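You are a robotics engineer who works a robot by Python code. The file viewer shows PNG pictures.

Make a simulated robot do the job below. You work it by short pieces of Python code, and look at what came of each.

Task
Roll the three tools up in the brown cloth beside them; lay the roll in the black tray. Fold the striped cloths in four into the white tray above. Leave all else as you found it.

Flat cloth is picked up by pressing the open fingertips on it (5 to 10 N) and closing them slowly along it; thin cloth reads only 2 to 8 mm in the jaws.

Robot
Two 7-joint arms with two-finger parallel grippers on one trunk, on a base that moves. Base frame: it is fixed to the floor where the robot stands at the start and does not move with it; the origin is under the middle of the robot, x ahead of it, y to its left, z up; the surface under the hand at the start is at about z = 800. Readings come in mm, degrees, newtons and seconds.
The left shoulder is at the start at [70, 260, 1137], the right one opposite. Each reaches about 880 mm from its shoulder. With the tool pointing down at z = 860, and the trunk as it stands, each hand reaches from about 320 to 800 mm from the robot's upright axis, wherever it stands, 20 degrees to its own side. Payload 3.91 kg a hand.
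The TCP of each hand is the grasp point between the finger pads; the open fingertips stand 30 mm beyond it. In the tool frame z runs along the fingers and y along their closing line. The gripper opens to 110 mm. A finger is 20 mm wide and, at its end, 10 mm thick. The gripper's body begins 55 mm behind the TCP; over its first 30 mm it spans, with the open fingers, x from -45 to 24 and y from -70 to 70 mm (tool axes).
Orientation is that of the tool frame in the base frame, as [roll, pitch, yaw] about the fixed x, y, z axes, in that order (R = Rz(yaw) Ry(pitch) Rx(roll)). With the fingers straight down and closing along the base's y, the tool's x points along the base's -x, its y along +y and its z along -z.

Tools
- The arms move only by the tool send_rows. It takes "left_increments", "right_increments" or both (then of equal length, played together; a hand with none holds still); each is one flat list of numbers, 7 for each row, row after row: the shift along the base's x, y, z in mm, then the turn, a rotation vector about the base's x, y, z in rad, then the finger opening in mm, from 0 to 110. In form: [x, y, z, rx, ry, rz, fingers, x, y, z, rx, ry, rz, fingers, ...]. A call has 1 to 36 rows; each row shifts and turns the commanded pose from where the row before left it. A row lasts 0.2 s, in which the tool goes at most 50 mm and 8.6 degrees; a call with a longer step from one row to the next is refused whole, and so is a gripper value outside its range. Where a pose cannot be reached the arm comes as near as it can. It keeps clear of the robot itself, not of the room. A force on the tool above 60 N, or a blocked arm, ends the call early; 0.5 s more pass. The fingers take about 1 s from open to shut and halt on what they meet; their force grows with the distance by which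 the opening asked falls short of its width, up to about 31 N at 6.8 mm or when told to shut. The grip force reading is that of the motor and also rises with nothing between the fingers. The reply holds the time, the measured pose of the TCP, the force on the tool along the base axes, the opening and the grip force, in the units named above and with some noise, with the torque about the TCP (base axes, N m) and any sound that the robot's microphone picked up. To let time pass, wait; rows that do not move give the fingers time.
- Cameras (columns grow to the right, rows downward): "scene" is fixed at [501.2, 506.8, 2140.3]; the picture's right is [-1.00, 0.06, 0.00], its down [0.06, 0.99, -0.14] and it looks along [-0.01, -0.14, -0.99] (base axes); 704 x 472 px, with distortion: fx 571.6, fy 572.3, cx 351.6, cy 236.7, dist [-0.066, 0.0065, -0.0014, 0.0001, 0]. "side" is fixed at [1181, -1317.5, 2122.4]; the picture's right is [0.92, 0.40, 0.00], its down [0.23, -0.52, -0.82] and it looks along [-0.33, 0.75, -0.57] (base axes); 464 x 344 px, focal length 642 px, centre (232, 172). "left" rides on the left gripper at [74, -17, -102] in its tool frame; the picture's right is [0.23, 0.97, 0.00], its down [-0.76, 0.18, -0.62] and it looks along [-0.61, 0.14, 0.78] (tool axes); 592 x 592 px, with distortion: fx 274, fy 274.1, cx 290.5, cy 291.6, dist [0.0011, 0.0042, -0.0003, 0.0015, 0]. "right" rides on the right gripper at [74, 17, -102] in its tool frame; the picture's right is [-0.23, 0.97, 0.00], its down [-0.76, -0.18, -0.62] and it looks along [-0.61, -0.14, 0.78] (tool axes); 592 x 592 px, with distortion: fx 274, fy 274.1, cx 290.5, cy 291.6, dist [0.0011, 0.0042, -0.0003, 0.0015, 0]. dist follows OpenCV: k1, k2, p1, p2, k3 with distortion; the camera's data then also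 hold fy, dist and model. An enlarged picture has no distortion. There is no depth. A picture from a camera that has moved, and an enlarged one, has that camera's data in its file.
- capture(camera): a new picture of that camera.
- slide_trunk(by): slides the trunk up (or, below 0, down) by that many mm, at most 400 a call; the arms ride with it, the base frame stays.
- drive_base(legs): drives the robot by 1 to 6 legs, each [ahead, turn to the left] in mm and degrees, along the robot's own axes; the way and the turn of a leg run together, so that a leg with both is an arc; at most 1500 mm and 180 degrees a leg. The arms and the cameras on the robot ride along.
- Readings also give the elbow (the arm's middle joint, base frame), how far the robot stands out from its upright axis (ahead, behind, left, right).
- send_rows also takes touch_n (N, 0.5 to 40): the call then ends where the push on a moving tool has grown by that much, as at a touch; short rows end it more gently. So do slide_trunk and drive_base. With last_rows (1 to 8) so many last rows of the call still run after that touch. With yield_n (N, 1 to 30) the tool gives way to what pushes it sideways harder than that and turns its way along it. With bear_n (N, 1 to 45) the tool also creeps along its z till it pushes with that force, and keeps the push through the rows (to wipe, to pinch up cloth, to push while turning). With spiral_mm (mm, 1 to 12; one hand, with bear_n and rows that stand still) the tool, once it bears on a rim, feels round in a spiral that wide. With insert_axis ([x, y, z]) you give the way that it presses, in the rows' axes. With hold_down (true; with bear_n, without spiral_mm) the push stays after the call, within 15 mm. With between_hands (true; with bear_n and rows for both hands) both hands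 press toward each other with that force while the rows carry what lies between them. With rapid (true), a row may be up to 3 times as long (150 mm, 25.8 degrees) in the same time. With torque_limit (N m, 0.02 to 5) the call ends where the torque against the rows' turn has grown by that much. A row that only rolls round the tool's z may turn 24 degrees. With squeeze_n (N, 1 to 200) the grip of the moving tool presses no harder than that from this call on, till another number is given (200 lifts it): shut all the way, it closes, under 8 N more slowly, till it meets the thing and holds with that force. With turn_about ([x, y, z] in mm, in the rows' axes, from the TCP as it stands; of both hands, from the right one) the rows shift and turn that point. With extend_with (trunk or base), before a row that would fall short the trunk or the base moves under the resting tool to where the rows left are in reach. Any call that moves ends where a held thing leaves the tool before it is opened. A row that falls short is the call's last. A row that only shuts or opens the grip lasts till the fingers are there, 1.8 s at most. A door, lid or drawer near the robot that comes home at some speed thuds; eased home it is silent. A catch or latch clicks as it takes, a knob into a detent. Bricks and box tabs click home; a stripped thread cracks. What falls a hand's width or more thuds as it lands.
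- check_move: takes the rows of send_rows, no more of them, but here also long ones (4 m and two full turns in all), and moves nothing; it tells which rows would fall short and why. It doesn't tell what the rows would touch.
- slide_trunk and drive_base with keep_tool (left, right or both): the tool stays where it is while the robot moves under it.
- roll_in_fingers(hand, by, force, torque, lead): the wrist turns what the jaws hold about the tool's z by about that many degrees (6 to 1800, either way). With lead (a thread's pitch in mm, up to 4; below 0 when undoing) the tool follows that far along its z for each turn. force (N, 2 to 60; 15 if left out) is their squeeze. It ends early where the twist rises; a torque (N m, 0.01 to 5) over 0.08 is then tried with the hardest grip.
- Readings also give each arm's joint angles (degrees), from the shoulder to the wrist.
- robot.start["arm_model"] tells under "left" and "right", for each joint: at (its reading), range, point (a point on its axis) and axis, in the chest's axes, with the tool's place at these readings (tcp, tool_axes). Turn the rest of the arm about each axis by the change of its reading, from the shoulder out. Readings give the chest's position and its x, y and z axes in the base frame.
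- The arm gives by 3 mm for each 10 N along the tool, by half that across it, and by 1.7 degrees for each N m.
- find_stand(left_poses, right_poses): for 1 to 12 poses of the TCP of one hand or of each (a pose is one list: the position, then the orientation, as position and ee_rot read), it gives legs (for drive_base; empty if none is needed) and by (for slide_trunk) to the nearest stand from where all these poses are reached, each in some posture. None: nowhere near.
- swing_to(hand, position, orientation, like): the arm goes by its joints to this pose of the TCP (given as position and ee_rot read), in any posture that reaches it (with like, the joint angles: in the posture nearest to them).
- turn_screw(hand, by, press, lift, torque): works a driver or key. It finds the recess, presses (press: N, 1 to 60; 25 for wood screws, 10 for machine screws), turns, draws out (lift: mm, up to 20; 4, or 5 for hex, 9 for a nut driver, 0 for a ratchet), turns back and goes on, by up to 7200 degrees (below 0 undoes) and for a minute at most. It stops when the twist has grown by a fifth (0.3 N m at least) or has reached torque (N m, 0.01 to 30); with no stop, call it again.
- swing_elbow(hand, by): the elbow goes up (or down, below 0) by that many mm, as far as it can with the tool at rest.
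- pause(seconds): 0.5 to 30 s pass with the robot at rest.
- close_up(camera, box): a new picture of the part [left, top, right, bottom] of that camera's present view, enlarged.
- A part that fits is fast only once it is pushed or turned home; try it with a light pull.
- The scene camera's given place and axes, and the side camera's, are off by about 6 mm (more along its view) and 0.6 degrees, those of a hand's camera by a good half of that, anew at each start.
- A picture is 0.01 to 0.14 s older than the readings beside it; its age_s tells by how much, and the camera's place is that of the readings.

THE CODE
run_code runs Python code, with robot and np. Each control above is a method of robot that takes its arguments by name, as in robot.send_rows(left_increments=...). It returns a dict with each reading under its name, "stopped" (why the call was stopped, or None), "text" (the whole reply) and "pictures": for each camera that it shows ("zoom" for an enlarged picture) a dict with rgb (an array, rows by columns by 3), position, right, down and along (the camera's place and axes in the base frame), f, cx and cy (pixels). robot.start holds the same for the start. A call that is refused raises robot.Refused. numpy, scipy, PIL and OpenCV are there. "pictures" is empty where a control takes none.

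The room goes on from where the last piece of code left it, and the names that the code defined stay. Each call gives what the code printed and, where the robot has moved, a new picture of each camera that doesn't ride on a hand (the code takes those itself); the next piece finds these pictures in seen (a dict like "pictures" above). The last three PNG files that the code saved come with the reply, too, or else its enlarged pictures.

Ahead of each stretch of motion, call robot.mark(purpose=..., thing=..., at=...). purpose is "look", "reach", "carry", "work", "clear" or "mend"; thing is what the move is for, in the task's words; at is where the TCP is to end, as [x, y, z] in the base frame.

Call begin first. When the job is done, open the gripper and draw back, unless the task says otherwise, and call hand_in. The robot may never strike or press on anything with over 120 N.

Request:
begin()

```text
The code runs in /workdir/runs/start0.
clock: 0.0
left_position: [553.7, 260.3, 993.3]
left_ee_rot: [-180.0, 0.0, -180.0]
left_wrist_force: [0.0, 0.0, 0.0]
left_wrist_torque: [0.0, 0.0, 0.0]
left_finger_gap: 110.0
left_grip_force: 0.0
left_joint angles: [121.7, 28.4, -121.7, 95.8, -71.8, 25.9, 153.8]
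left_elbow: [373.0, 417.0, 1305.0]
right_position: [453.6, 48.9, 1055.7]
right_ee_rot: [180.0, -0.1, -179.9]
right_wrist_force: [0.0, 0.0, 0.0]
right_wrist_torque: [0.0, 0.0, 0.0]
right_finger_gap: 110.0
right_grip_force: 0.0
right_joint angles: [143.4, -13.1, -130.2, 96.1, -29.3, 46.3, -154.0]
right_elbow: [303.0, -151.0, 1417.0]
trunk travel left (down, up): [-647.0, 293.0]
robot x, y, heading: [-1.0, -2.5, 0.0]
stands out: [600.0, 280.0, 500.0, 330.0]
chest position: [0.2, 0.2, 1137.3]
chest axes: [[1.0, 0.0, -0.0002], [0.0, 1.0, -0.0002], [0.0002, 0.0002, 1.0]]
at 0 s; pictures: scene, side
```

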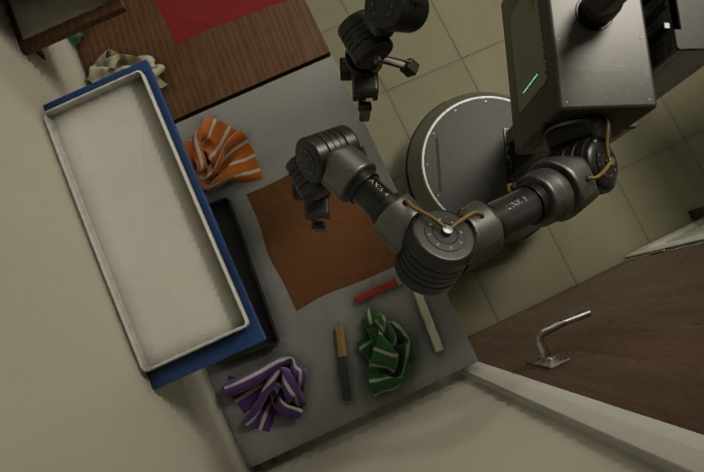

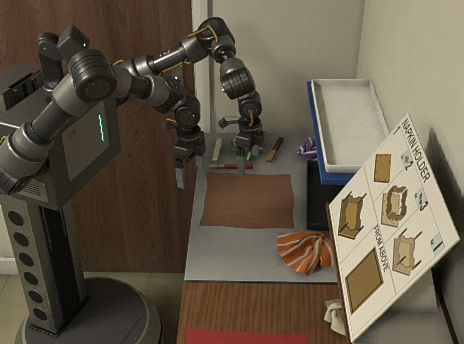

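```python
from PIL import Image
import cv2, json
print(robot.start.keys())
print({k:(v if k!='rgb' else v.shape) for k,v in robot.start['pictures']['scene'].items()})
print(robot.start['arm_model'])
r=robot.close_up(camera='scene',box=[200,270,480,472]); Image.fromarray(r['pictures']['zoom']['rgb']).save('a.png'); print(r['pictures']['zoom']['rgb'].shape)
r=robot.close_up(camera='scene',box=[20,40,380,400]); Image.fromarray(r['pictures']['zoom']['rgb']).save('b.png')
r=robot.close_up(camera='side',box=[170,60,410,300]); Image.fromarray(r['pictures']['zoom']['rgb']).save('c.png')
print({k:(v if k!='rgb' else v.shape) for k,v in r['pictures']['zoom'].items()})
```

```text
dict_keys(['stopped', 'text', 'clock', 'left_position', 'left_ee_rot', 'left_wrist_force', 'left_wrist_torque', 'left_finger_gap', 'left_grip_force', 'left_joint angles', 'left_elbow', 'right_position', 'right_ee_rot', 'right_wrist_force', 'right_wrist_torque', 'right_finger_gap', 'right_grip_force', 'right_joint angles', 'right_elbow', 'trunk travel left (down, up)', 'robot x, y, heading', 'stands out', 'chest position', 'chest axes', 'pictures', 'arm_model'])
{'position': array([ 501.2,  506.8, 2140.3]), 'right': array([-0.9984,  0.056 ,  0.    ]), 'down': array([ 0.0554,  0.9887, -0.139 ]), 'along': array([-0.0078, -0.1388, -0.9903]), 'f': 571.6, 'cx': 351.6, 'cy': 236.7, 'fy': 572.3, 'dist': array([-0.066 ,  0.0065, -0.0014,  0.0001,  0.    ]), 'model': 'radial', 'age_s': 0.046, 'rgb': (472, 704, 3)}
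{'left': {'at': [121.69, 28.37, -121.73, 95.8, -71.83, 25.86, 153.83], 'range': [[-66.0, 170.0], [-23.0, 147.0], [-147.0, 147.0], [2.0, 144.0], [-84.0, 84.0], [-115.0, 115.0], [-172.0, 172.0]], 'point': [[69.8, 187.6, 0.1], [69.8, 260.0, 0.1], [154.8, 313.9, 52.6], [372.3, 416.5, 167.8], [523.0, 244.9, 116.2], [553.3, 259.9, 46.4], [553.4, 259.9, -8.6]], 'axis': [[0.0, -1.0, -0.0002], [-0.5254, -0.0001, 0.8508], [-0.7486, -0.4751, -0.4624], [0.2342, 0.4629, -0.8549], [-0.8075, -0.3971, -0.4363], [-0.4414, 0.8973, 0.0002], [0.0, -0.0002, 1.0]], 'slides': [False, False, False, False, False, False, False], 'tcp': [553.4, 259.9, -143.6], 'tool_axes': [[-1.0, -0.0004, 0.0], [-0.0004, 1.0, 0.0002], [0.0, 0.0002, -1.0]]}, 'right': {'at': [143.41, -13.09, -130.16, 96.07, -29.3, 46.32, -154.04], 'range': [[-66.0, 170.0], [-23.0, 147.0], [-147.0, 147.0], [2.0, 144.0], [-84.0, 84.0], [-115.0, 115.0], [-172.0, 172.0]], 'point': [[69.8, -188.0, 0.1], [69.8, -260.3, 0.0], [135.7, -234.6, 88.8], [302.3, -151.6, 279.8], [403.1, 24.0, 162.3], [453.4, 48.6, 108.7], [453.3, 48.6, 53.7]], 'axis': [[0.0, -1.0, -0.0002], [0.803, 0.0001, -0.596], [0.5805, 0.2263, 0.7822], [-0.7007, 0.6282, 0.3383], [0.6211, 0.3037, 0.7225], [-0.4392, 0.8984, -0.0001], [-0.0008, -0.0005, -1.0]], 'slides': [False, False, False, False, False, False, False], 'tcp': [453.2, 48.6, -81.3], 'tool_axes': [[-1.0, -0.0016, 0.0008], [-0.0016, 1.0, -0.0005], [-0.0008, -0.0005, -1.0]]}}
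(474, 704, 3)
{'position': array([ 1181. , -1317.5,  2122.4]), 'right': array([0.9179, 0.3969, 0.    ]), 'down': array([ 0.2267, -0.5243, -0.8208]), 'along': array([-0.3258,  0.7534, -0.5712]), 'f': 920.1, 'cx': 148.9, 'cy': 160.5, 'age_s': 0.025, 'rgb': (344, 464, 3)}
at 0 s; pictures: a.png, b.png, c.png
```

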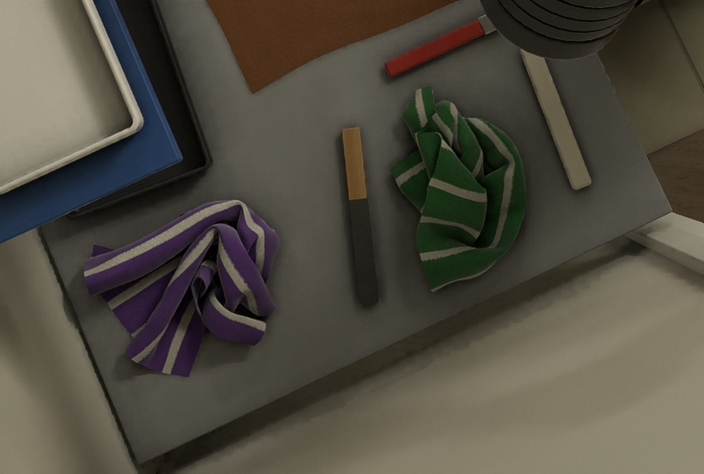

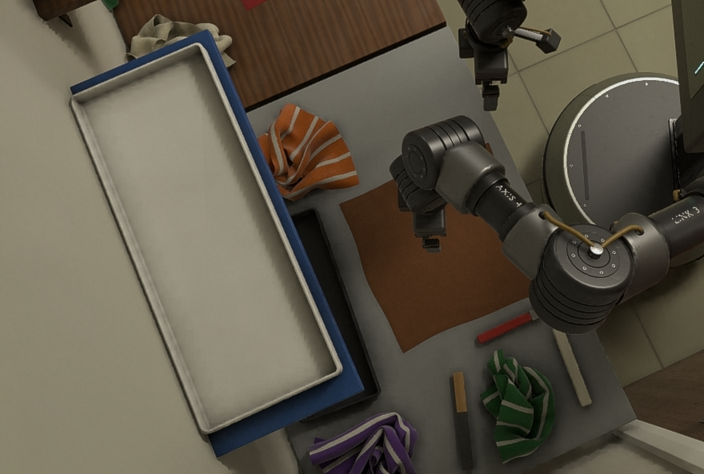

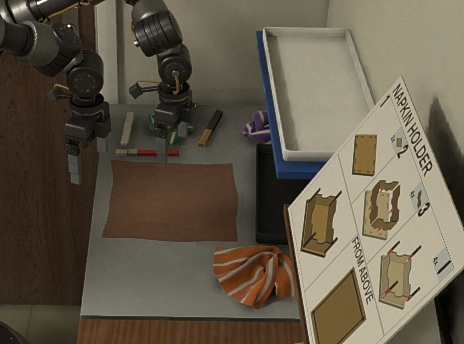

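```python
def sv(r,name,key=None,scale=1):
    p=r['pictures']; key=key or list(p.keys())[0]
    im=Image.fromarray(p[key]['rgb'])
    if scale!=1: im=im.resize((int(im.width*scale),int(im.height*scale)),Image.LANCZOS)
    im.save(name); return p[key]
L0=sv(robot.capture(camera='left'),'a.png',scale=1.5)
R0=sv(robot.capture(camera='right'),'b.png',scale=1.5)
print({k:v for k,v in L0.items() if k!='rgb'})
Z=sv(robot.close_up(camera='side',box=[190,120,320,220]),'c.png',scale=2)
```

```text
{'position': array([ 479.7,  243.1, 1095.3]), 'right': array([-2.281e-01,  9.737e-01, -4.000e-04]), 'down': array([0.7618, 0.1787, 0.6227]), 'along': array([ 0.6063,  0.1418, -0.7826]), 'f': 274.0, 'cx': 290.5, 'cy': 291.6, 'fy': 274.1, 'dist': array([ 0.0011,  0.0042, -0.0003,  0.0015,  0.    ]), 'model': 'radial', 'age_s': 0.03}
at 0 s; pictures: a.png, b.png, c.png
```

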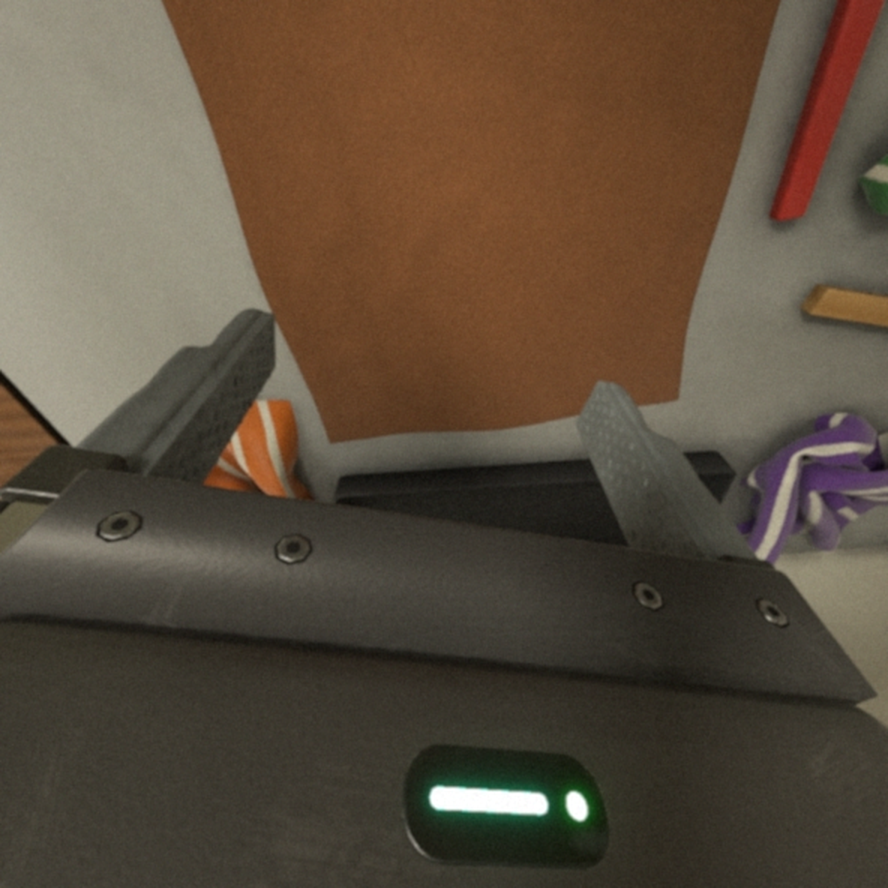

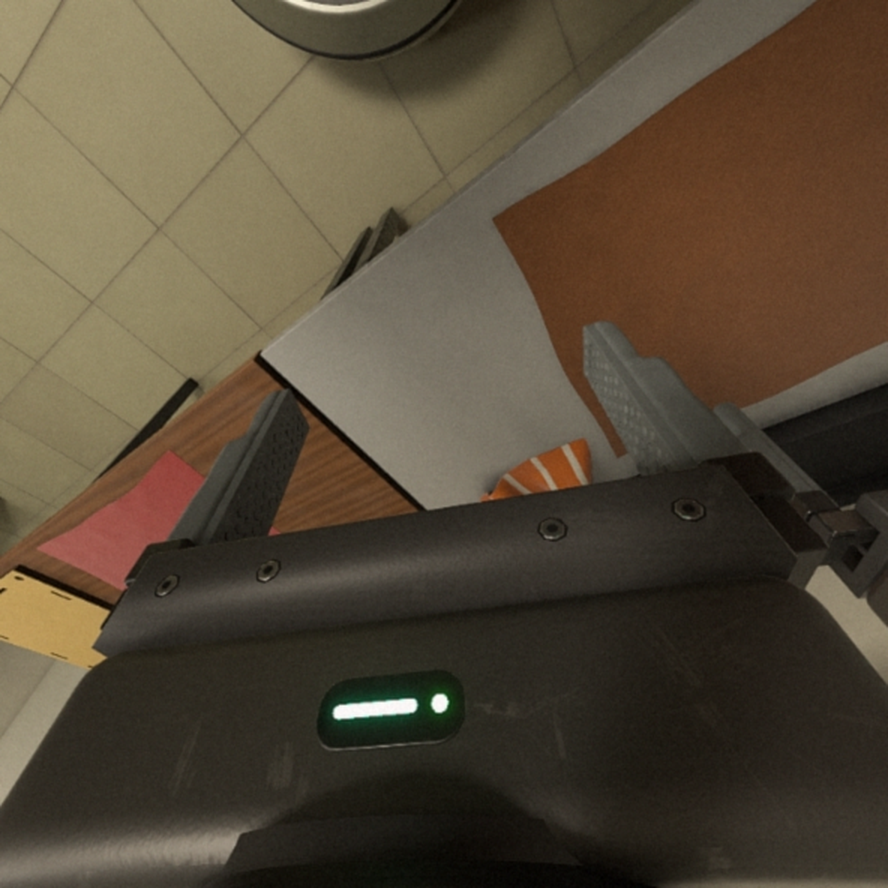

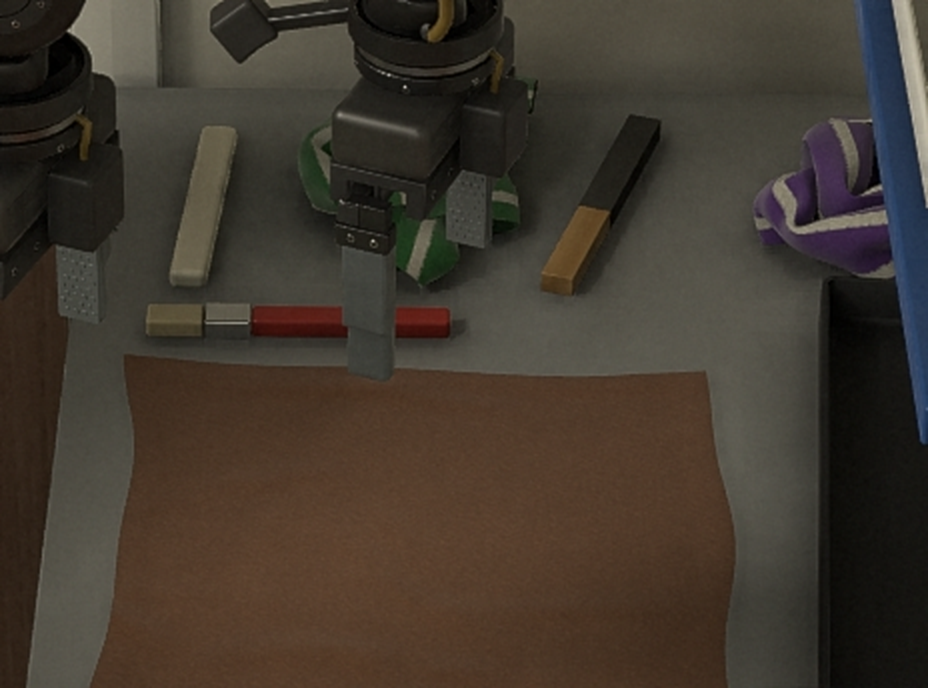

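```python
from scipy.spatial.transform import Rotation as Rot
from PIL import ImageDraw
def Kd(c):
    K=np.array([[c['f'],0,c['cx']],[0,c.get('fy',c['f']),c['cy']],[0,0,1.]])
    d=np.array(c.get('dist',np.zeros(5)),float) if c.get('dist') is not None else np.zeros(5)
    return K,d
def Rc(c): return np.array([c['right'],c['down'],c['along']],float)
def ray(c,uv):
    K,d=Kd(c); p=cv2.undistortPoints(np.array([[uv]],float),K,d)[0,0]
    v=Rc(c).T@np.array([p[0],p[1],1]); return v/np.linalg.norm(v)
def bp(c,uv,z=800):
    v=ray(c,uv); o=np.array(c['position'],float); return o+v*(z-o[2])/v[2]
def proj(c,P):
    P=np.atleast_2d(np.array(P,float)); q=(P-np.array(c['position']))@Rc(c).T
    K,d=Kd(c); x=q[:,0]/q[:,2]; y=q[:,1]/q[:,2]; r2=x*x+y*y
    k=1+d[0]*r2+d[1]*r2*r2+d[4]*r2**3
    xd=x*k+2*d[2]*x*y+d[3]*(r2+2*x*x); yd=y*k+d[2]*(r2+2*y*y)+2*d[3]*x*y
    out=np.stack([K[0,0]*xd+K[0,2],K[1,1]*yd+K[1,2]],1); out[q[:,2]<=0]=-1e4
    return out
def tri(obs):
    A=np.zeros((3,3));b=np.zeros(3)
    for c,uv in obs:
        v=ray(c,uv);M=np.eye(3)-np.outer(v,v);A+=M;b+=M@np.array(c['position'])
    P=np.linalg.solve(A,b)
    return P,[np.linalg.norm(np.cross(P-np.array(c['position']),ray(c,uv))) for c,uv in obs]
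S0=robot.start['pictures']['scene']; D0=robot.start['pictures']['side']
for n,uv in dict(front_R=(331,58),front_L=(477,361),back_L=(250,468),backR=(176,122),b1=(247,194),b2=(297,309)).items(): print(n,bp(S0,uv).round())
for n,uv in dict(front_R=(184,281),front_L=(207,133),b1=(294,228),b2=(290,175),b3=(201,226),b4=(206,173)).items(): print('side',n,bp(D0,uv).round())
print(tri([(S0,(247,194)),(D0,(294,228))]),tri([(S0,(297,309)),(D0,(290,175))]),tri([(S0,(331,58)),(D0,(184,281))]))
```

```text
front_R [ 517. -132.  800.]
front_L [217. 625. 800.]
back_L [751. 835. 800.]
backR [906.  11. 800.]
b1 [735. 202. 800.]
b2 [627. 482. 800.]
side front_R [ 519. -136.  800.]
side front_L [229. 635. 800.]
side b1 [734. 217. 800.]
side b2 [625. 492. 800.]
side b3 [456. 108. 800.]
side b4 [343. 384. 800.]
(array([735.46060928, 204.73613736, 809.98551207]), [np.float64(1.930383336989132), np.float64(1.9303833369892665)]) (array([627.24932131, 481.95802749, 807.03977078]), [np.float64(0.7144746973674405), np.float64(0.7144746973671215)]) (array([ 516.89202123, -133.46760677,  796.77728232]), [np.float64(0.07670146459088019), np.float64(0.0767014645905645)])
at 0 s; pictures: none, as the robot has not moved
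```

```python
TH=np.radians(21.6)
eU=np.array([np.cos(TH),np.sin(TH),0]); eV=np.array([-np.sin(TH),np.cos(TH),0]); eZ=np.array([0,0,1.])
RT=np.array([eU,eV,eZ]).T
def W(p): return RT@np.array(p,float)
def T(p): return RT.T@np.array(p,float)
def ortho(cs,U=(380,1060),V=(-380,560),z=800,s=1.2,name=None,grid=50,gain=1.5,pts=None):
    # picture: up = +U, left = +V
    if not isinstance(cs,list): cs=[cs]
    h=int((U[1]-U[0])*s); w=int((V[1]-V[0])*s)
    uu=U[1]-(np.arange(h)+.5)/s; vv=V[1]-(np.arange(w)+.5)/s
    VV,UU=np.meshgrid(vv,uu); P=np.stack([UU,VV,np.full_like(UU,z)],-1).reshape(-1,3)@RT.T
    out=np.zeros((h,w,3),np.uint8)
    for c in cs:
        q=proj(c,P).astype(np.float32).reshape(h,w,2)
        im=cv2.remap(np.ascontiguousarray(c['rgb']),q[...,0],q[...,1],cv2.INTER_CUBIC)
        H,Wd=c['rgb'].shape[:2]
        m=(q[...,0]>1)&(q[...,0]<Wd-2)&(q[...,1]>1)&(q[...,1]<H-2)
        out[m]=im[m]
    out=np.clip(out.astype(float)*gain,0,255).astype(np.uint8)
    if name:
        I=Image.fromarray(out); d=ImageDraw.Draw(I,'RGBA')
        if grid:
            for u in range(int(np.ceil(U[0]/grid))*grid,int(U[1]),grid):
                y=(U[1]-u)*s; d.line([(0,y),(w,y)],fill=(0,255,255,90 if u%100==0 else 45)); d.text((2,y-11),str(u),fill=(255,255,0))
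            for v in range(int(np.ceil(V[0]/grid))*grid,int(V[1]),grid):
                x=(V[1]-v)*s; d.line([(x,0),(x,h)],fill=(0,255,255,90 if v%100==0 else 45)); d.text((x+2,2),str(v),fill=(255,255,0))
        if pts is not None:
            for p in pts:
                x=(V[1]-p[1])*s;y=(U[1]-p[0])*s; d.ellipse([x-3,y-3,x+3,y+3],outline=(255,0,255))
        I.save(name)
    return out
def zoom(cam,box): return robot.close_up(camera=cam,box=[int(b) for b in box])['pictures']['zoom']
def tiles(cam,U,V,z=800,n=1):
    c=S0 if cam=='scene' else D0
    out=[]
    us=np.linspace(U[0],U[1],n+1);vs=np.linspace(V[0],V[1],n+1)
    for i in range(n):
        for j in range(n):
            q=proj(c,[W([u,v,z]) for u in us[i:i+2] for v in vs[j:j+2]])
            H,Wd=c['rgb'].shape[:2]
            out.append(zoom(cam,[max(0,q[:,0].min()-3),max(0,q[:,1].min()-3),min(Wd,q[:,0].max()+3),min(H,q[:,1].max()+3)]))
    return out
st0=tiles('scene',(380,1060),(-380,560),n=3)
ortho([S0]+st0,name='a.png')
sd0=tiles('side',(380,1060),(-380,560),n=2)
ortho([D0]+sd0,name='b.png');
```

```text
at 0 s; pictures: a.png, b.png
```

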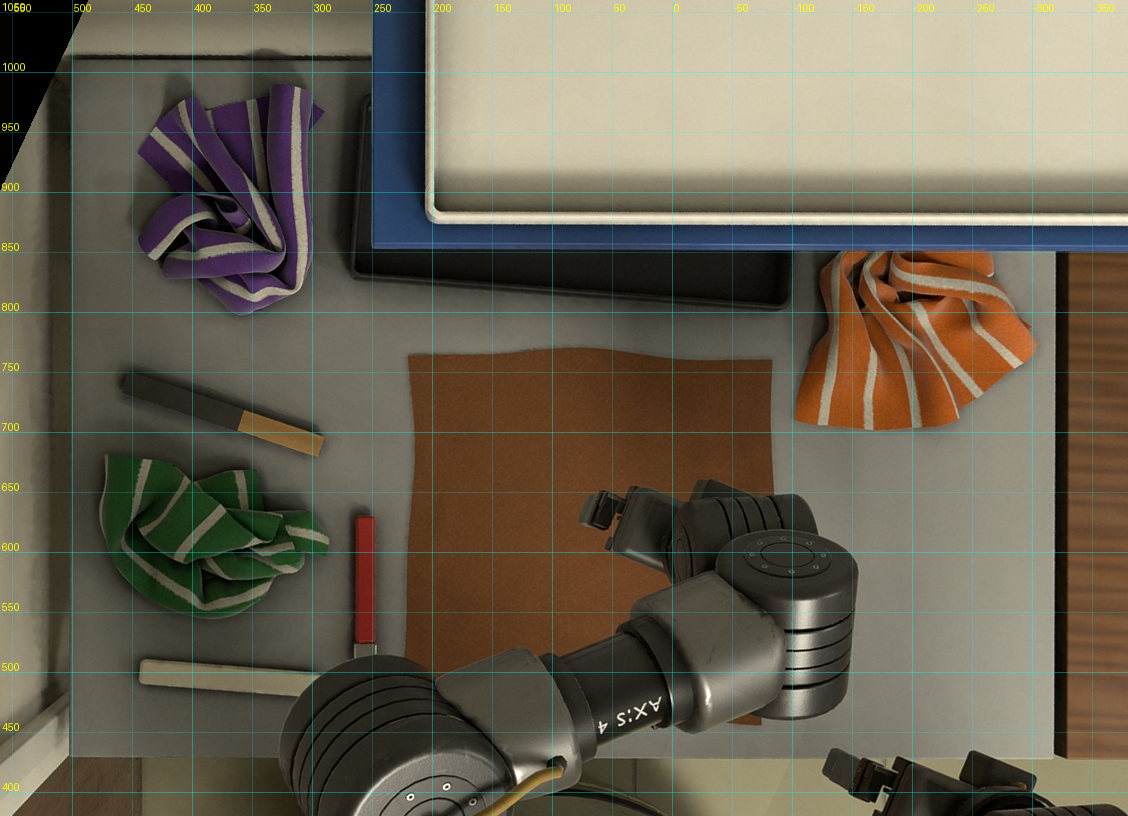

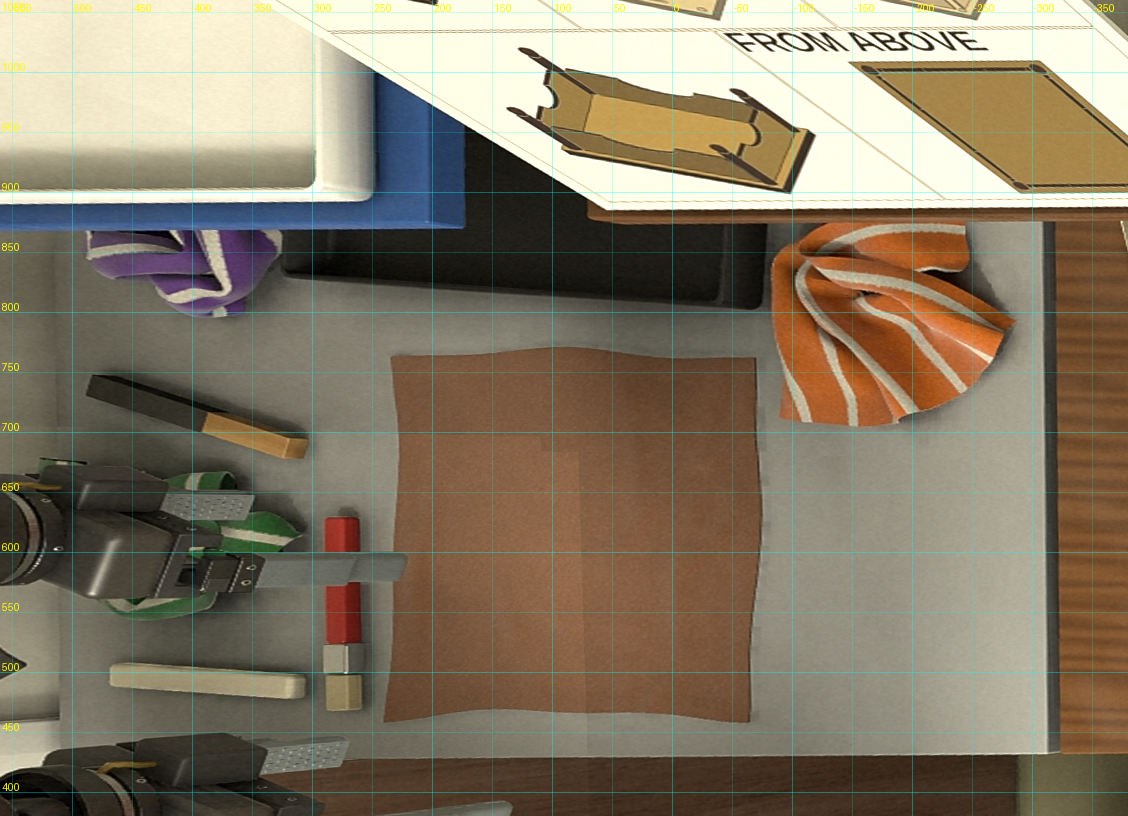

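```python
Za=zoom('side',[290,70,410,210]); Image.fromarray(Za['rgb']).resize((928,688),Image.LANCZOS).save('a.png')
Zb=zoom('scene',[120,270,300,400]); Image.fromarray(Zb['rgb']).save('b.png')
Zc=zoom('scene',[10,10,230,160]); Image.fromarray(Zc['rgb']).save('c.png')
```

```text
at 0 s; pictures: a.png, b.png, c.png
```

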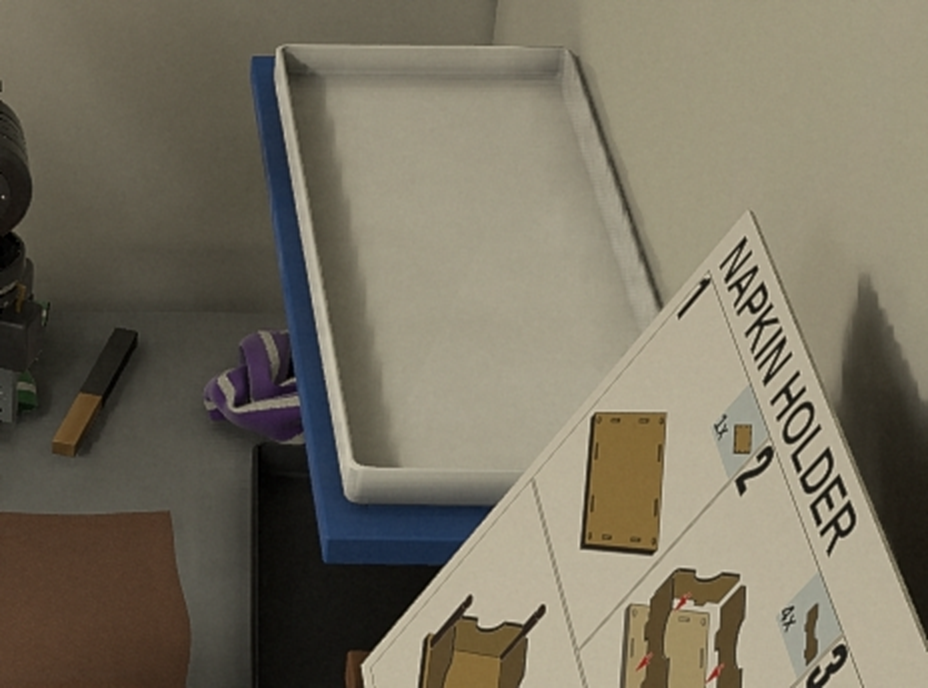

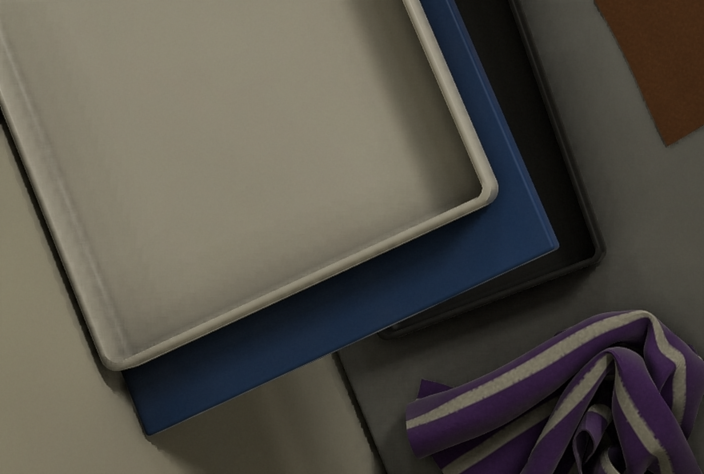

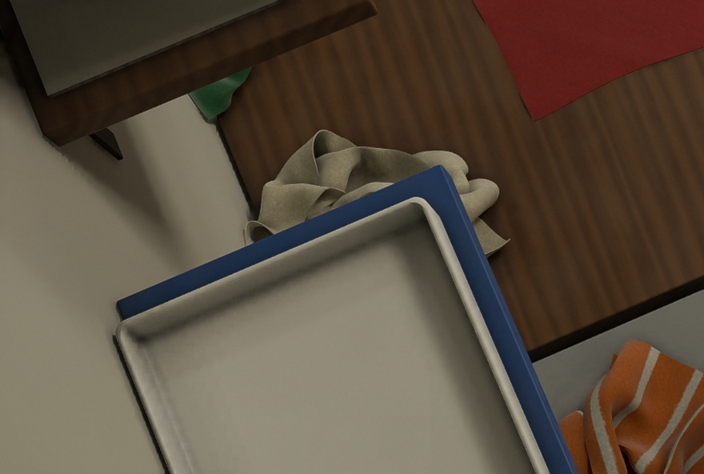

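```python
def t2(a,b):
    P,e=tri([a,b]); return T(P).round(),round(e[0],1)
h=lambda u,v:(u/2,v/2)
print('shelf FL top',t2((Za,h(252,57)),(Zb,(555,247))))
print('shelf FR top',t2((Za,h(327,541)),(Zc,(441,166))))
print('tray FL',t2((Za,h(279,47)),(Zb,(494,199))))
print('tray BL',t2((Za,h(571,49)),(Zb,(114,368))))
print('tray FR',t2((Za,h(349,466)),(Zc,(420,199))))
for z in (1100,1150,1200):
    print(z,T(bp(Za,h(327,541),z)).round(),T(bp(Za,h(325,562),z)).round())
print('black FL',t2((Za,h(254,447)),(Zb,(602,256))))
print(T(bp(Zb,(385,334),830)))
print('robot',T([0,0,0]),T(robot.start['left_position']),T(robot.start['right_position']))
```

```text
shelf FL top (array([ 801.,  259., 1156.]), np.float64(0.5))
shelf FR top (array([ 803., -297., 1153.]), np.float64(1.8))
tray FL (array([ 815.,  228., 1179.]), np.float64(0.1))
tray BL (array([1005.,  225., 1182.]), np.float64(1.1))
tray FR (array([ 816., -267., 1181.]), np.float64(0.5))
1100 [ 815. -222. 1100.] [ 812. -242. 1100.]
1150 [ 805. -293. 1150.] [ 803. -312. 1150.]
1200 [ 795. -363. 1200.] [ 793. -381. 1200.]
black FL (array([825., 268., 835.]), np.float64(0.8))
[969.91150893 254.51908181 830.        ]
robot [0. 0. 0.] [610.6400613   38.19025446 993.3       ] [ 439.74790463 -121.51522694 1055.7       ]
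at 0 s; pictures: none, as the robot has not moved
```

```python
def bpl(c,uv,axis,val):
    v=T(ray(c,uv)); o=T(c['position']); return o+v*(val-o[axis])/v[axis]
print('corner',bpl(Za,h(496,5),0,1012),bpl(Za,h(494,40),0,1012))
Zd=zoom('scene',[440,240,704,472]); Image.fromarray(Zd['rgb']).save('a.png')
Ze=zoom('side',[60,0,260,150]); Image.fromarray(Ze['rgb']).resize((928,688),Image.LANCZOS).save('b.png')
Zf=zoom('side',[0,150,260,344]); Image.fromarray(Zf['rgb']).resize((928,688),Image.LANCZOS).save('c.png')
```

```text
corner [1012.          549.20003306 1056.60620742] [1012.          539.68325366 1031.77486769]
at 0 s; pictures: a.png, b.png, c.png
```

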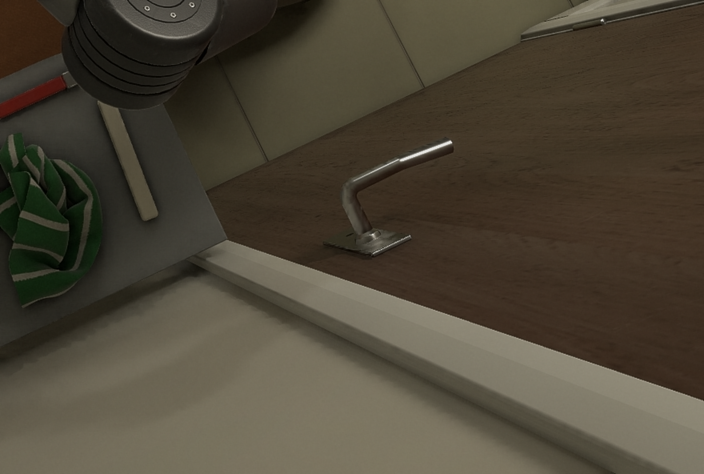

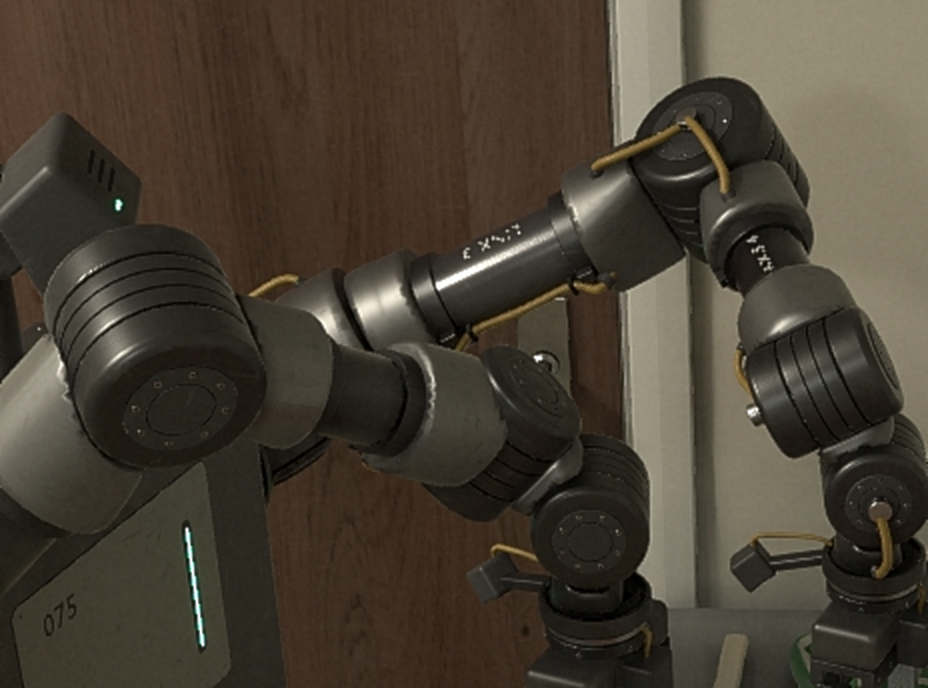

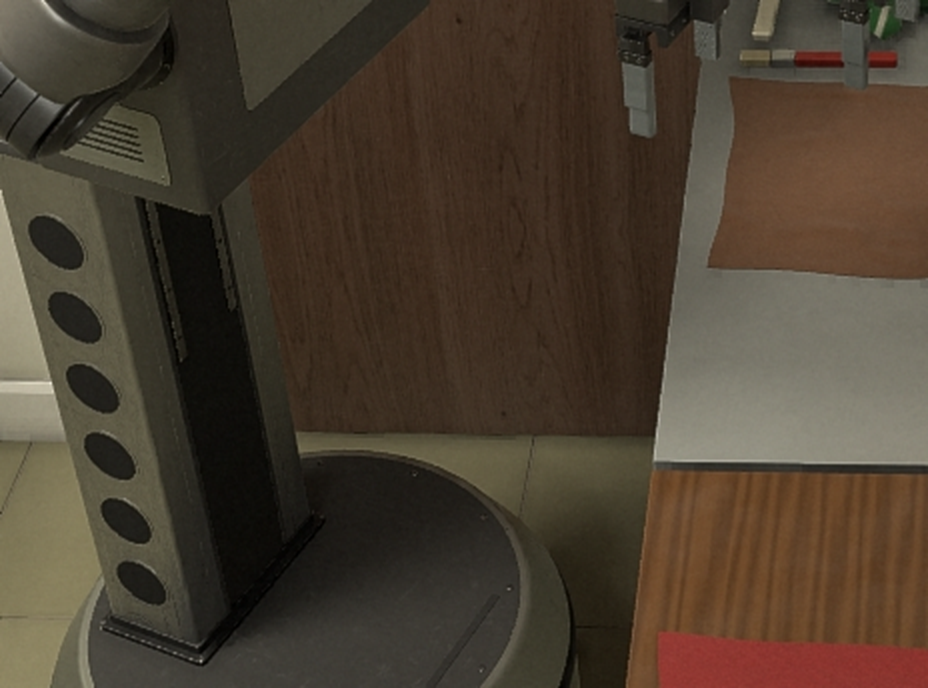

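```python
print('door bottom',T(bp(Zd,(268,163),0)),T(bp(Zd,(522,41),0)),T(bp(Zf,h(532,434),0)))
print('handle base',t2((Zd,(367,238)),(Ze,h(545,363))))
for z in (1000,1020,1050): print(T(bp(Zd,(349,188),z)),T(bp(Zd,(451,146),z)))
AM=robot.start['arm_model']
def fk(hand,q):
    m=AM[hand]; Rm=np.eye(3); t=np.zeros(3); pts=[]; axs=[]
    for i in range(7):
        p=np.array(m['point'][i]); a=np.array(m['axis'][i]); a=a/np.linalg.norm(a)
        pts.append(Rm@p+t); axs.append(Rm@a)
        Ri=Rot.from_rotvec(a*np.radians(q[i]-m['at'][i])).as_matrix()
        t=Rm@(p-Ri@p)+t; Rm=Rm@Ri
    return Rm@np.array(m['tcp'])+t, Rm@np.array(m['tool_axes']).T, np.array(pts), np.array(axs)
for hnd in ('left','right'):
    print(fk(hnd,[0]*7)[2].round(), fk(hnd,[0]*7)[3].round(2),fk(hnd,[0]*7)[0].round())
ts=tiles('scene',(430,780),(220,500),n=2)
ortho([S0]+ts,U=(430,780),V=(200,520),s=2.8,z=810,name='a.png',grid=20);
ts2=tiles('side',(430,780),(220,520),n=2)
ortho([D0]+ts2,U=(430,780),V=(200,520),s=2.8,z=810,name='b.png',grid=20);
```

```text
door bottom [163.97578847 537.7549883    0.        ] [-382.45016785  535.65715095    0.        ] [156.50658592 546.40756729   0.        ]
handle base (array([ 341.,  523., 1025.]), np.float64(1.7))
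[ 329.74588409  476.66528561 1000.        ] [ 217.17570812  482.73222276 1000.        ]
[ 335.40796624  473.33355557 1020.        ] [ 224.81218606  479.29408322 1020.        ]
[ 343.90108947  468.3359605  1050.        ] [ 236.26690297  474.13687392 1050.        ]
[[  70.  188.    0.]
 [  70.  260.    0.]
 [  70.  260. -113.]
 [ 101.  260. -378.]
 [  70.  260. -610.]
 [  70.  260. -688.]
 [  70.  260. -743.]] [[ 0. -1. -0.]
 [ 1.  0.  0.]
 [-0. -0.  1.]
 [-0. -1. -0.]
 [ 1. -0.  0.]
 [-0. -1. -0.]
 [-0. -0.  1.]] [  70.  260. -878.]
[[  70. -188.    0.]
 [  70. -260.    0.]
 [  70. -260. -113.]
 [ 101. -260. -378.]
 [  70. -260. -610.]
 [  70. -260. -688.]
 [  70. -260. -743.]] [[ 0. -1. -0.]
 [-1. -0. -0.]
 [ 0.  0. -1.]
 [ 0. -1. -0.]
 [-1. -0. -0.]
 [ 0. -1. -0.]
 [ 0.  0. -1.]] [  70. -260. -878.]
at 0 s; pictures: a.png, b.png
```

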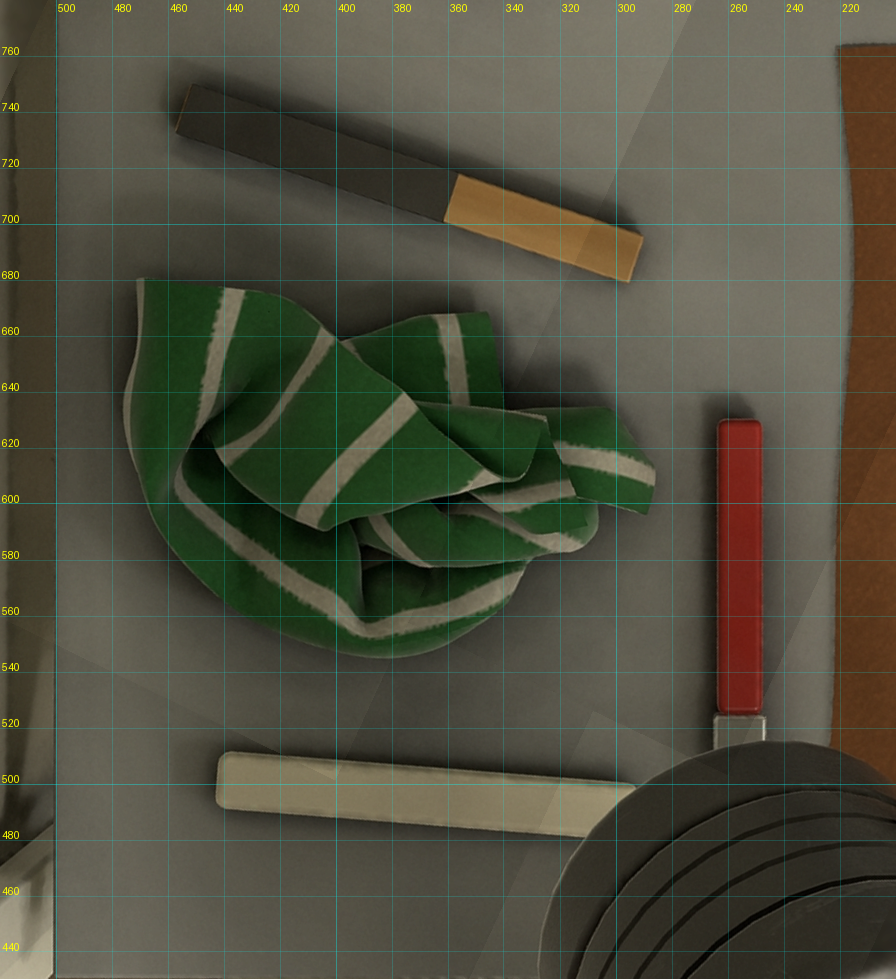

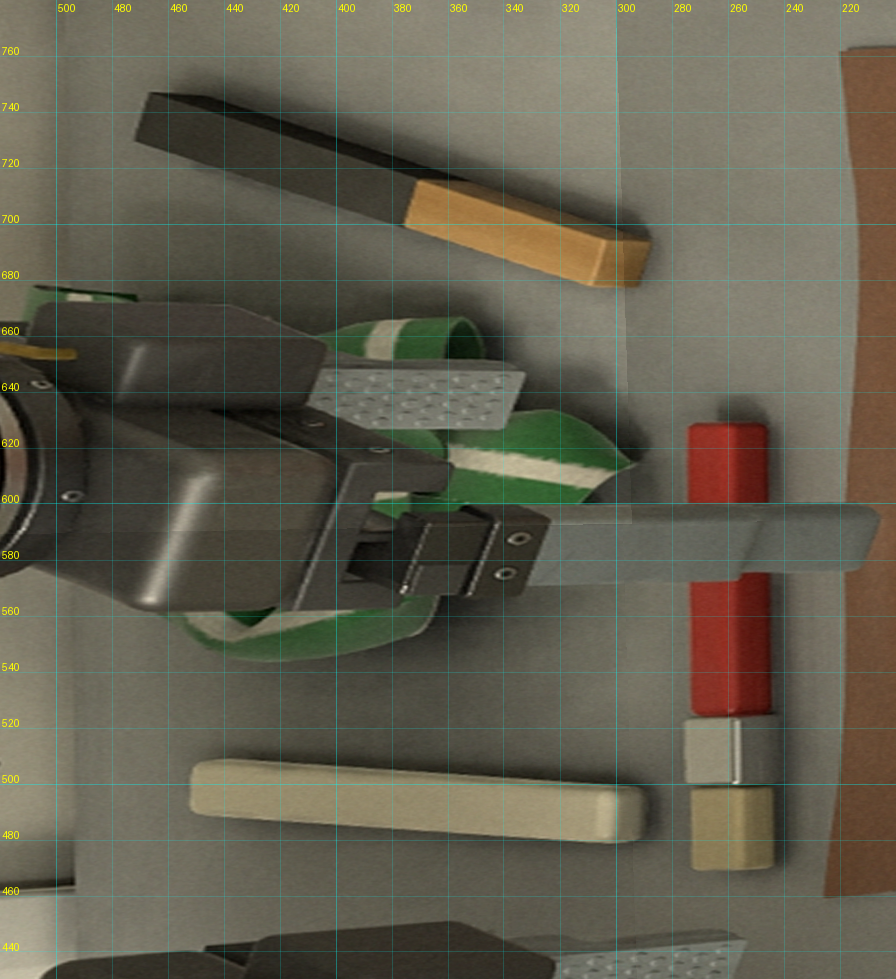

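```python
from scipy.optimize import least_squares
def ori(yaw=0,lean=0,leandir=0):
    """tool rotation in table frame. yaw 0: tool x toward robot (-U), closing along V. lean: fingers tilt toward horizontal direction leandir (deg from +U)."""
    R0=np.diag([-1.,1,-1]); Rz=Rot.from_euler('z',yaw,degrees=True).as_matrix()
    d=np.array([np.cos(np.radians(leandir)),np.sin(np.radians(leandir)),0]); ax=np.cross([0,0,-1],d)
    return Rot.from_rotvec(ax*np.radians(lean)).as_matrix()@Rz@R0
def ik(hand,p,Rm,q0,fix=None,w=0.02):
    lo,hi=np.array(AM[hand]['range']).T
    def f(q):
        P,Rr,pts,_=fk(hand,q)
        e=list(P-p)+list(300*Rot.from_matrix(Rr@Rm.T).as_rotvec())+list(w*(q-q0))
        if fix is not None: e.append(2*(q[fix[0]]-fix[1]))
        return e
    s=least_squares(f,np.clip(q0,lo+.01,hi-.01),bounds=(lo,hi),max_nfev=60)
    return s.x,np.linalg.norm(s.fun[:6])
def scan(hand,p,Rm,base=(93,-37,1137),j3=(-145,-130,-115,-100,-80,-60,-30,0)):
    q=np.array(AM['left']['at']); b=np.array(base,float)
    if hand=='right': q[6]*=-1
    for v in j3:
        q,e=ik(hand,np.array(p)-b,Rm,q,fix=(2,v)); pts=fk(hand,q)[2]+b
        print('  ',q.round(),round(e,1),'elbow',pts[3].round(),'j5',pts[4].round())
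print('T3');scan('left',(495,362,833),ori(-90))
print('T1');scan('left',(714,374,833),ori(-108))
print('purple');scan('left',(880,370,850),ori(0,25,0))
```

```text
T3
   [ 120.   54. -145.  124.  -56.   -2.   61.] 0.0 elbow [ 381.  518. 1232.] j5 [ 497.  363. 1101.]
   [ 111.   59. -130.  124.  -66.   -3.   60.] 0.0 elbow [ 371.  535. 1196.] j5 [ 498.  364. 1100.]
   [ 101.   62. -115.  124.  -75.   -4.   60.] 0.0 elbow [ 363.  544. 1164.] j5 [ 499.  365. 1100.]
   [  91.   64. -100.  123.  -82.   -5.   59.] 0.0 elbow [ 359.  548. 1135.] j5 [ 500.  365. 1100.]
   [ 81.  66. -87. 123. -84.  -6.  56.] 16.7 elbow [ 342.  557. 1109.] j5 [ 495.  380. 1093.]
   [ 68.  69. -73. 123. -84.  -8.  51.] 38.9 elbow [ 315.  567. 1085.] j5 [ 481.  402. 1083.]
   [ 44.  73. -47. 125. -84. -11.  45.] 68.8 elbow [ 270.  578. 1057.] j5 [ 452.  432. 1073.]
   [ 20.  75. -20. 128. -84. -11.  41.] 93.2 elbow [ 226.  586. 1047.] j5 [ 417.  454. 1075.]
T1
   [ 107.   30. -145.   70.  -49.   28.   25.] 0.0 elbow [ 493.  396. 1210.] j5 [ 689.  347. 1091.]
   [ 102.   33. -130.   66.  -62.   22.   17.] 0.0 elbow [ 489.  411. 1184.] j5 [ 697.  350. 1095.]
   [  96.   35. -115.   62.  -73.   14.   10.] 0.0 elbow [ 487.  419. 1157.] j5 [ 705.  357. 1098.]
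   [  90.   36. -100.   58.  -81.    5.    4.] 0.0 elbow [ 486.  422. 1132.] j5 [ 711.  367. 1100.]
   [ 85.  39. -88.  59. -84.  -3.   2.] 15.0 elbow [ 477.  435. 1109.] j5 [ 704.  382. 1093.]
   [ 79.  40. -78.  60. -84.  -9.   0.] 36.0 elbow [ 466.  446. 1086.] j5 [ 695.  399. 1081.]
   [ 81.  22. -29.   2. -84. -58. -44.] 35.2 elbow [ 520.  348. 1110.] j5 [ 727.  444. 1058.]
   [ 75.  22.  -0.  10. -84. -84. -46.] 37.0 elbow [ 509.  366. 1074.] j5 [ 720.  454. 1026.]
purple
   [  95.   20. -145.   37.  -31.   29.  134.] 0.0 elbow [ 525.  335. 1146.] j5 [ 748.  343. 1073.]
   [  92.   20. -130.   29.  -43.   25.  119.] 0.0 elbow [ 527.  330. 1128.] j5 [ 756.  341. 1079.]
   [  87.   16. -115.   15.  -53.   21.  102.] 1.2 elbow [ 533.  302. 1108.] j5 [ 763.  342. 1085.]
   [  86.   17. -100.   13.  -58.   11.   92.] 5.3 elbow [ 532.  306. 1109.] j5 [ 760.  354. 1090.]
   [ 85.  18. -80.  10. -61.  -5.  78.] 8.1 elbow [ 531.  311. 1109.] j5 [ 756.  374. 1090.]
   [ 83.  18. -60.   7. -60. -20.  65.] 7.3 elbow [ 530.  315. 1110.] j5 [ 750.  391. 1082.]
   [ 79.  20. -30.  10. -52. -43.  46.] 0.0 elbow [ 523.  335. 1093.] j5 [ 742.  408. 1058.]
   [ 66.  18.  -0.  32. -40. -69.  26.] 0.0 elbow [ 504.  337. 1017.] j5 [ 729.  402. 1020.]
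at 0 s; pictures: none, as the robot has not moved
```

```python
def scan(hand,p,Rm,base=(93,-37,1137),hd=0,j3=(-145,-130,-115,-100,-80,-60,-30,0),q0=None):
    q=np.array(AM['left']['at'] if q0 is None else q0,float); b=np.array(base,float); Rh=Rot.from_euler('z',hd,degrees=True).as_matrix()
    if hand=='right' and q0 is None: q[6]*=-1
    for v in j3:
        q,e=ik(hand,Rh.T@(np.array(p)-b),Rh.T@Rm,q,fix=(2,v)); pts=fk(hand,q)[2]@Rh.T+b
        print('  ',q.round(),round(e,1),'elbow',pts[3].round(),'j5',pts[4].round())
J=(-145,-130,-115)
for base,hd in (((0,0,1137),-21.6),((0,0,1137),0),((60,-110,1137),0),((60,-110,1137),10)):
    print(base,hd)
    print('T3');scan('left',(495,362,833),ori(-90),base,hd,J)
    print('T3 lean');scan('left',(495,355,833),ori(-90,15,90),base,hd,J)
    print('T1');scan('left',(714,374,833),ori(-108),base,hd,J)
print('trunk high');scan('left',(495,362,833),ori(-90),(93,-37,1400),0,j3=(-100,-80,-60,-30,0),q0=[30,20,-30,90,0,-90,90])
```

```text
(0, 0, 1137) -21.6
T3
   [ 131.   83. -145.  122.  -76.   -4.   58.] 0.0 elbow [ 356.  541. 1158.] j5 [ 499.  365. 1100.]
   [ 119.   85. -130.  122.  -79.   -4.   58.] 0.0 elbow [ 354.  542. 1147.] j5 [ 500.  365. 1100.]
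   [ 105.   86. -115.  122.  -81.   -4.   58.] 0.0 elbow [ 353.  543. 1139.] j5 [ 500.  365. 1100.]
T3 lean
   [ 122.   68. -145.  126.  -77.   -9.   75.] 0.0 elbow [ 426.  480. 1200.] j5 [ 507.  289. 1091.]
   [ 112.   71. -131.  126.  -84.  -10.   74.] 2.0 elbow [ 421.  490. 1173.] j5 [ 508.  290. 1090.]
   [ 105.   73. -123.  124.  -84.  -11.   72.] 18.2 elbow [ 415.  497. 1156.] j5 [ 512.  297. 1080.]
T1
   [ 109.   53. -145.   66.  -57.   26.   19.] 0.0 elbow [ 489.  399. 1193.] j5 [ 694.  347. 1093.]
   [ 103.   55. -130.   63.  -67.   20.   12.] 0.0 elbow [ 486.  408. 1171.] j5 [ 701.  351. 1096.]
   [  97.   57. -115.   59.  -75.   13.    7.] 0.0 elbow [ 485.  413. 1151.] j5 [ 707.  358. 1099.]
(0, 0, 1137) 0
T3
   [ 116.   39. -145.  107.  -49.    9.   62.] 0.0 elbow [ 356.  484. 1247.] j5 [ 485.  357. 1100.]
   [ 109.   45. -130.  106.  -61.    5.   58.] 0.0 elbow [ 347.  509. 1209.] j5 [ 489.  358. 1100.]
   [ 100.   48. -115.  105.  -72.    2.   56.] 0.0 elbow [ 341.  523. 1173.] j5 [ 493.  360. 1101.]
T3 lean
   [ 114.   28. -145.  109.  -58.    3.   72.] 0.0 elbow [ 393.  422. 1254.] j5 [ 491.  284. 1091.]
   [ 107.   34. -130.  107.  -71.   -0.   69.] 0.0 elbow [ 387.  454. 1214.] j5 [ 495.  286. 1091.]
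   [  99.   38. -115.  106.  -83.   -5.   66.] 0.0 elbow [ 382.  473. 1173.] j5 [ 501.  288. 1092.]
T1
   [  91.   11. -147.   23.  -59.   50.   10.] 9.5 elbow [ 445.  313. 1120.] j5 [ 674.  320. 1072.]
   [  91.   12. -132.   22.  -69.   38.   -1.] 18.5 elbow [ 445.  318. 1120.] j5 [ 676.  325. 1084.]
   [  89.   14. -117.   19.  -76.   25.   -9.] 25.0 elbow [ 444.  322. 1118.] j5 [ 676.  338. 1094.]
(60, -110, 1137) 0
T3
   [ 120.   60. -145.  110.  -59.    5.   45.] 0.0 elbow [ 321.  468. 1219.] j5 [ 491.  358. 1100.]
   [ 112.   64. -130.  109.  -68.    2.   42.] 0.0 elbow [ 312.  479. 1187.] j5 [ 493.  360. 1101.]
   [ 102.   66. -115.  109.  -75.   -0.   41.] 0.0 elbow [ 305.  486. 1160.] j5 [ 495.  362. 1101.]
T3 lean
   [ 117.   50. -145.  115.  -65.   -6.   58.] 0.0 elbow [ 372.  426. 1232.] j5 [ 501.  290. 1092.]
   [ 109.   55. -130.  114.  -76.   -8.   57.] 0.0 elbow [ 361.  445. 1196.] j5 [ 504.  292. 1092.]
   [ 100.   58. -116.  113.  -84.  -10.   55.] 1.6 elbow [ 353.  456. 1164.] j5 [ 506.  295. 1092.]
T1
   [  98.   28. -145.   43.  -55.   41.    7.] 0.1 elbow [ 473.  309. 1162.] j5 [ 693.  328. 1082.]
   [  93.   26. -130.   30.  -71.   34.   -9.] 0.0 elbow [ 481.  295. 1133.] j5 [ 707.  331. 1087.]
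   [  89.   25. -115.   19.  -80.   24.  -21.] 4.2 elbow [ 485.  282. 1117.] j5 [ 711.  341. 1094.]
(60, -110, 1137) 10
T3
   [ 115.   41. -145.  102.  -50.   11.   46.] 0.0 elbow [ 319.  437. 1241.] j5 [ 484.  352. 1099.]
   [ 108.   46. -130.  101.  -62.    7.   42.] 0.0 elbow [ 306.  458. 1205.] j5 [ 488.  354. 1100.]
   [ 100.   49. -115.   99.  -72.    4.   39.] 0.0 elbow [ 298.  469. 1171.] j5 [ 492.  358. 1100.]
T3 lean
   [ 114.   32. -145.  106.  -58.    1.   57.] 0.0 elbow [ 359.  395. 1248.] j5 [ 494.  285. 1091.]
   [ 107.   38. -130.  105.  -71.   -3.   53.] 0.0 elbow [ 347.  422. 1210.] j5 [ 498.  288. 1092.]
   [  99.   42. -115.  103.  -82.   -7.   51.] 0.0 elbow [ 338.  438. 1171.] j5 [ 503.  292. 1092.]
T1
   [  91.    9. -147.   23.  -57.   50.    2.] 18.3 elbow [ 446.  268. 1119.] j5 [ 672.  312. 1072.]
   [  91.   11. -134.   22.  -67.   39.   -8.] 26.9 elbow [ 445.  273. 1120.] j5 [ 672.  317. 1083.]
   [  89.   12. -118.   19.  -75.   25.  -17.] 33.8 elbow [ 443.  277. 1118.] j5 [ 671.  328. 1093.]
trunk high
   [  54.   52. -100.   89.  -50.  -21.   32.] 0.0 elbow [ 371.  500. 1245.] j5 [ 510.  385. 1096.]
   [ 43.  52. -80.  88. -59. -26.  26.] 0.0 elbow [ 342.  501. 1215.] j5 [ 510.  392. 1093.]
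   [ 32.  50. -60.  86. -67. -32.  20.] 0.0 elbow [ 316.  494. 1183.] j5 [ 509.  401. 1089.]
   [ 18.  41. -30.  83. -80. -45.  10.] 0.0 elbow [ 281.  462. 1130.] j5 [ 504.  416. 1078.]
   [ 10.  29.  -3.  79. -84. -60.  -8.] 16.8 elbow [ 249.  406. 1079.] j5 [ 480.  432. 1048.]
at 0 s; pictures: none, as the robot has not moved
```

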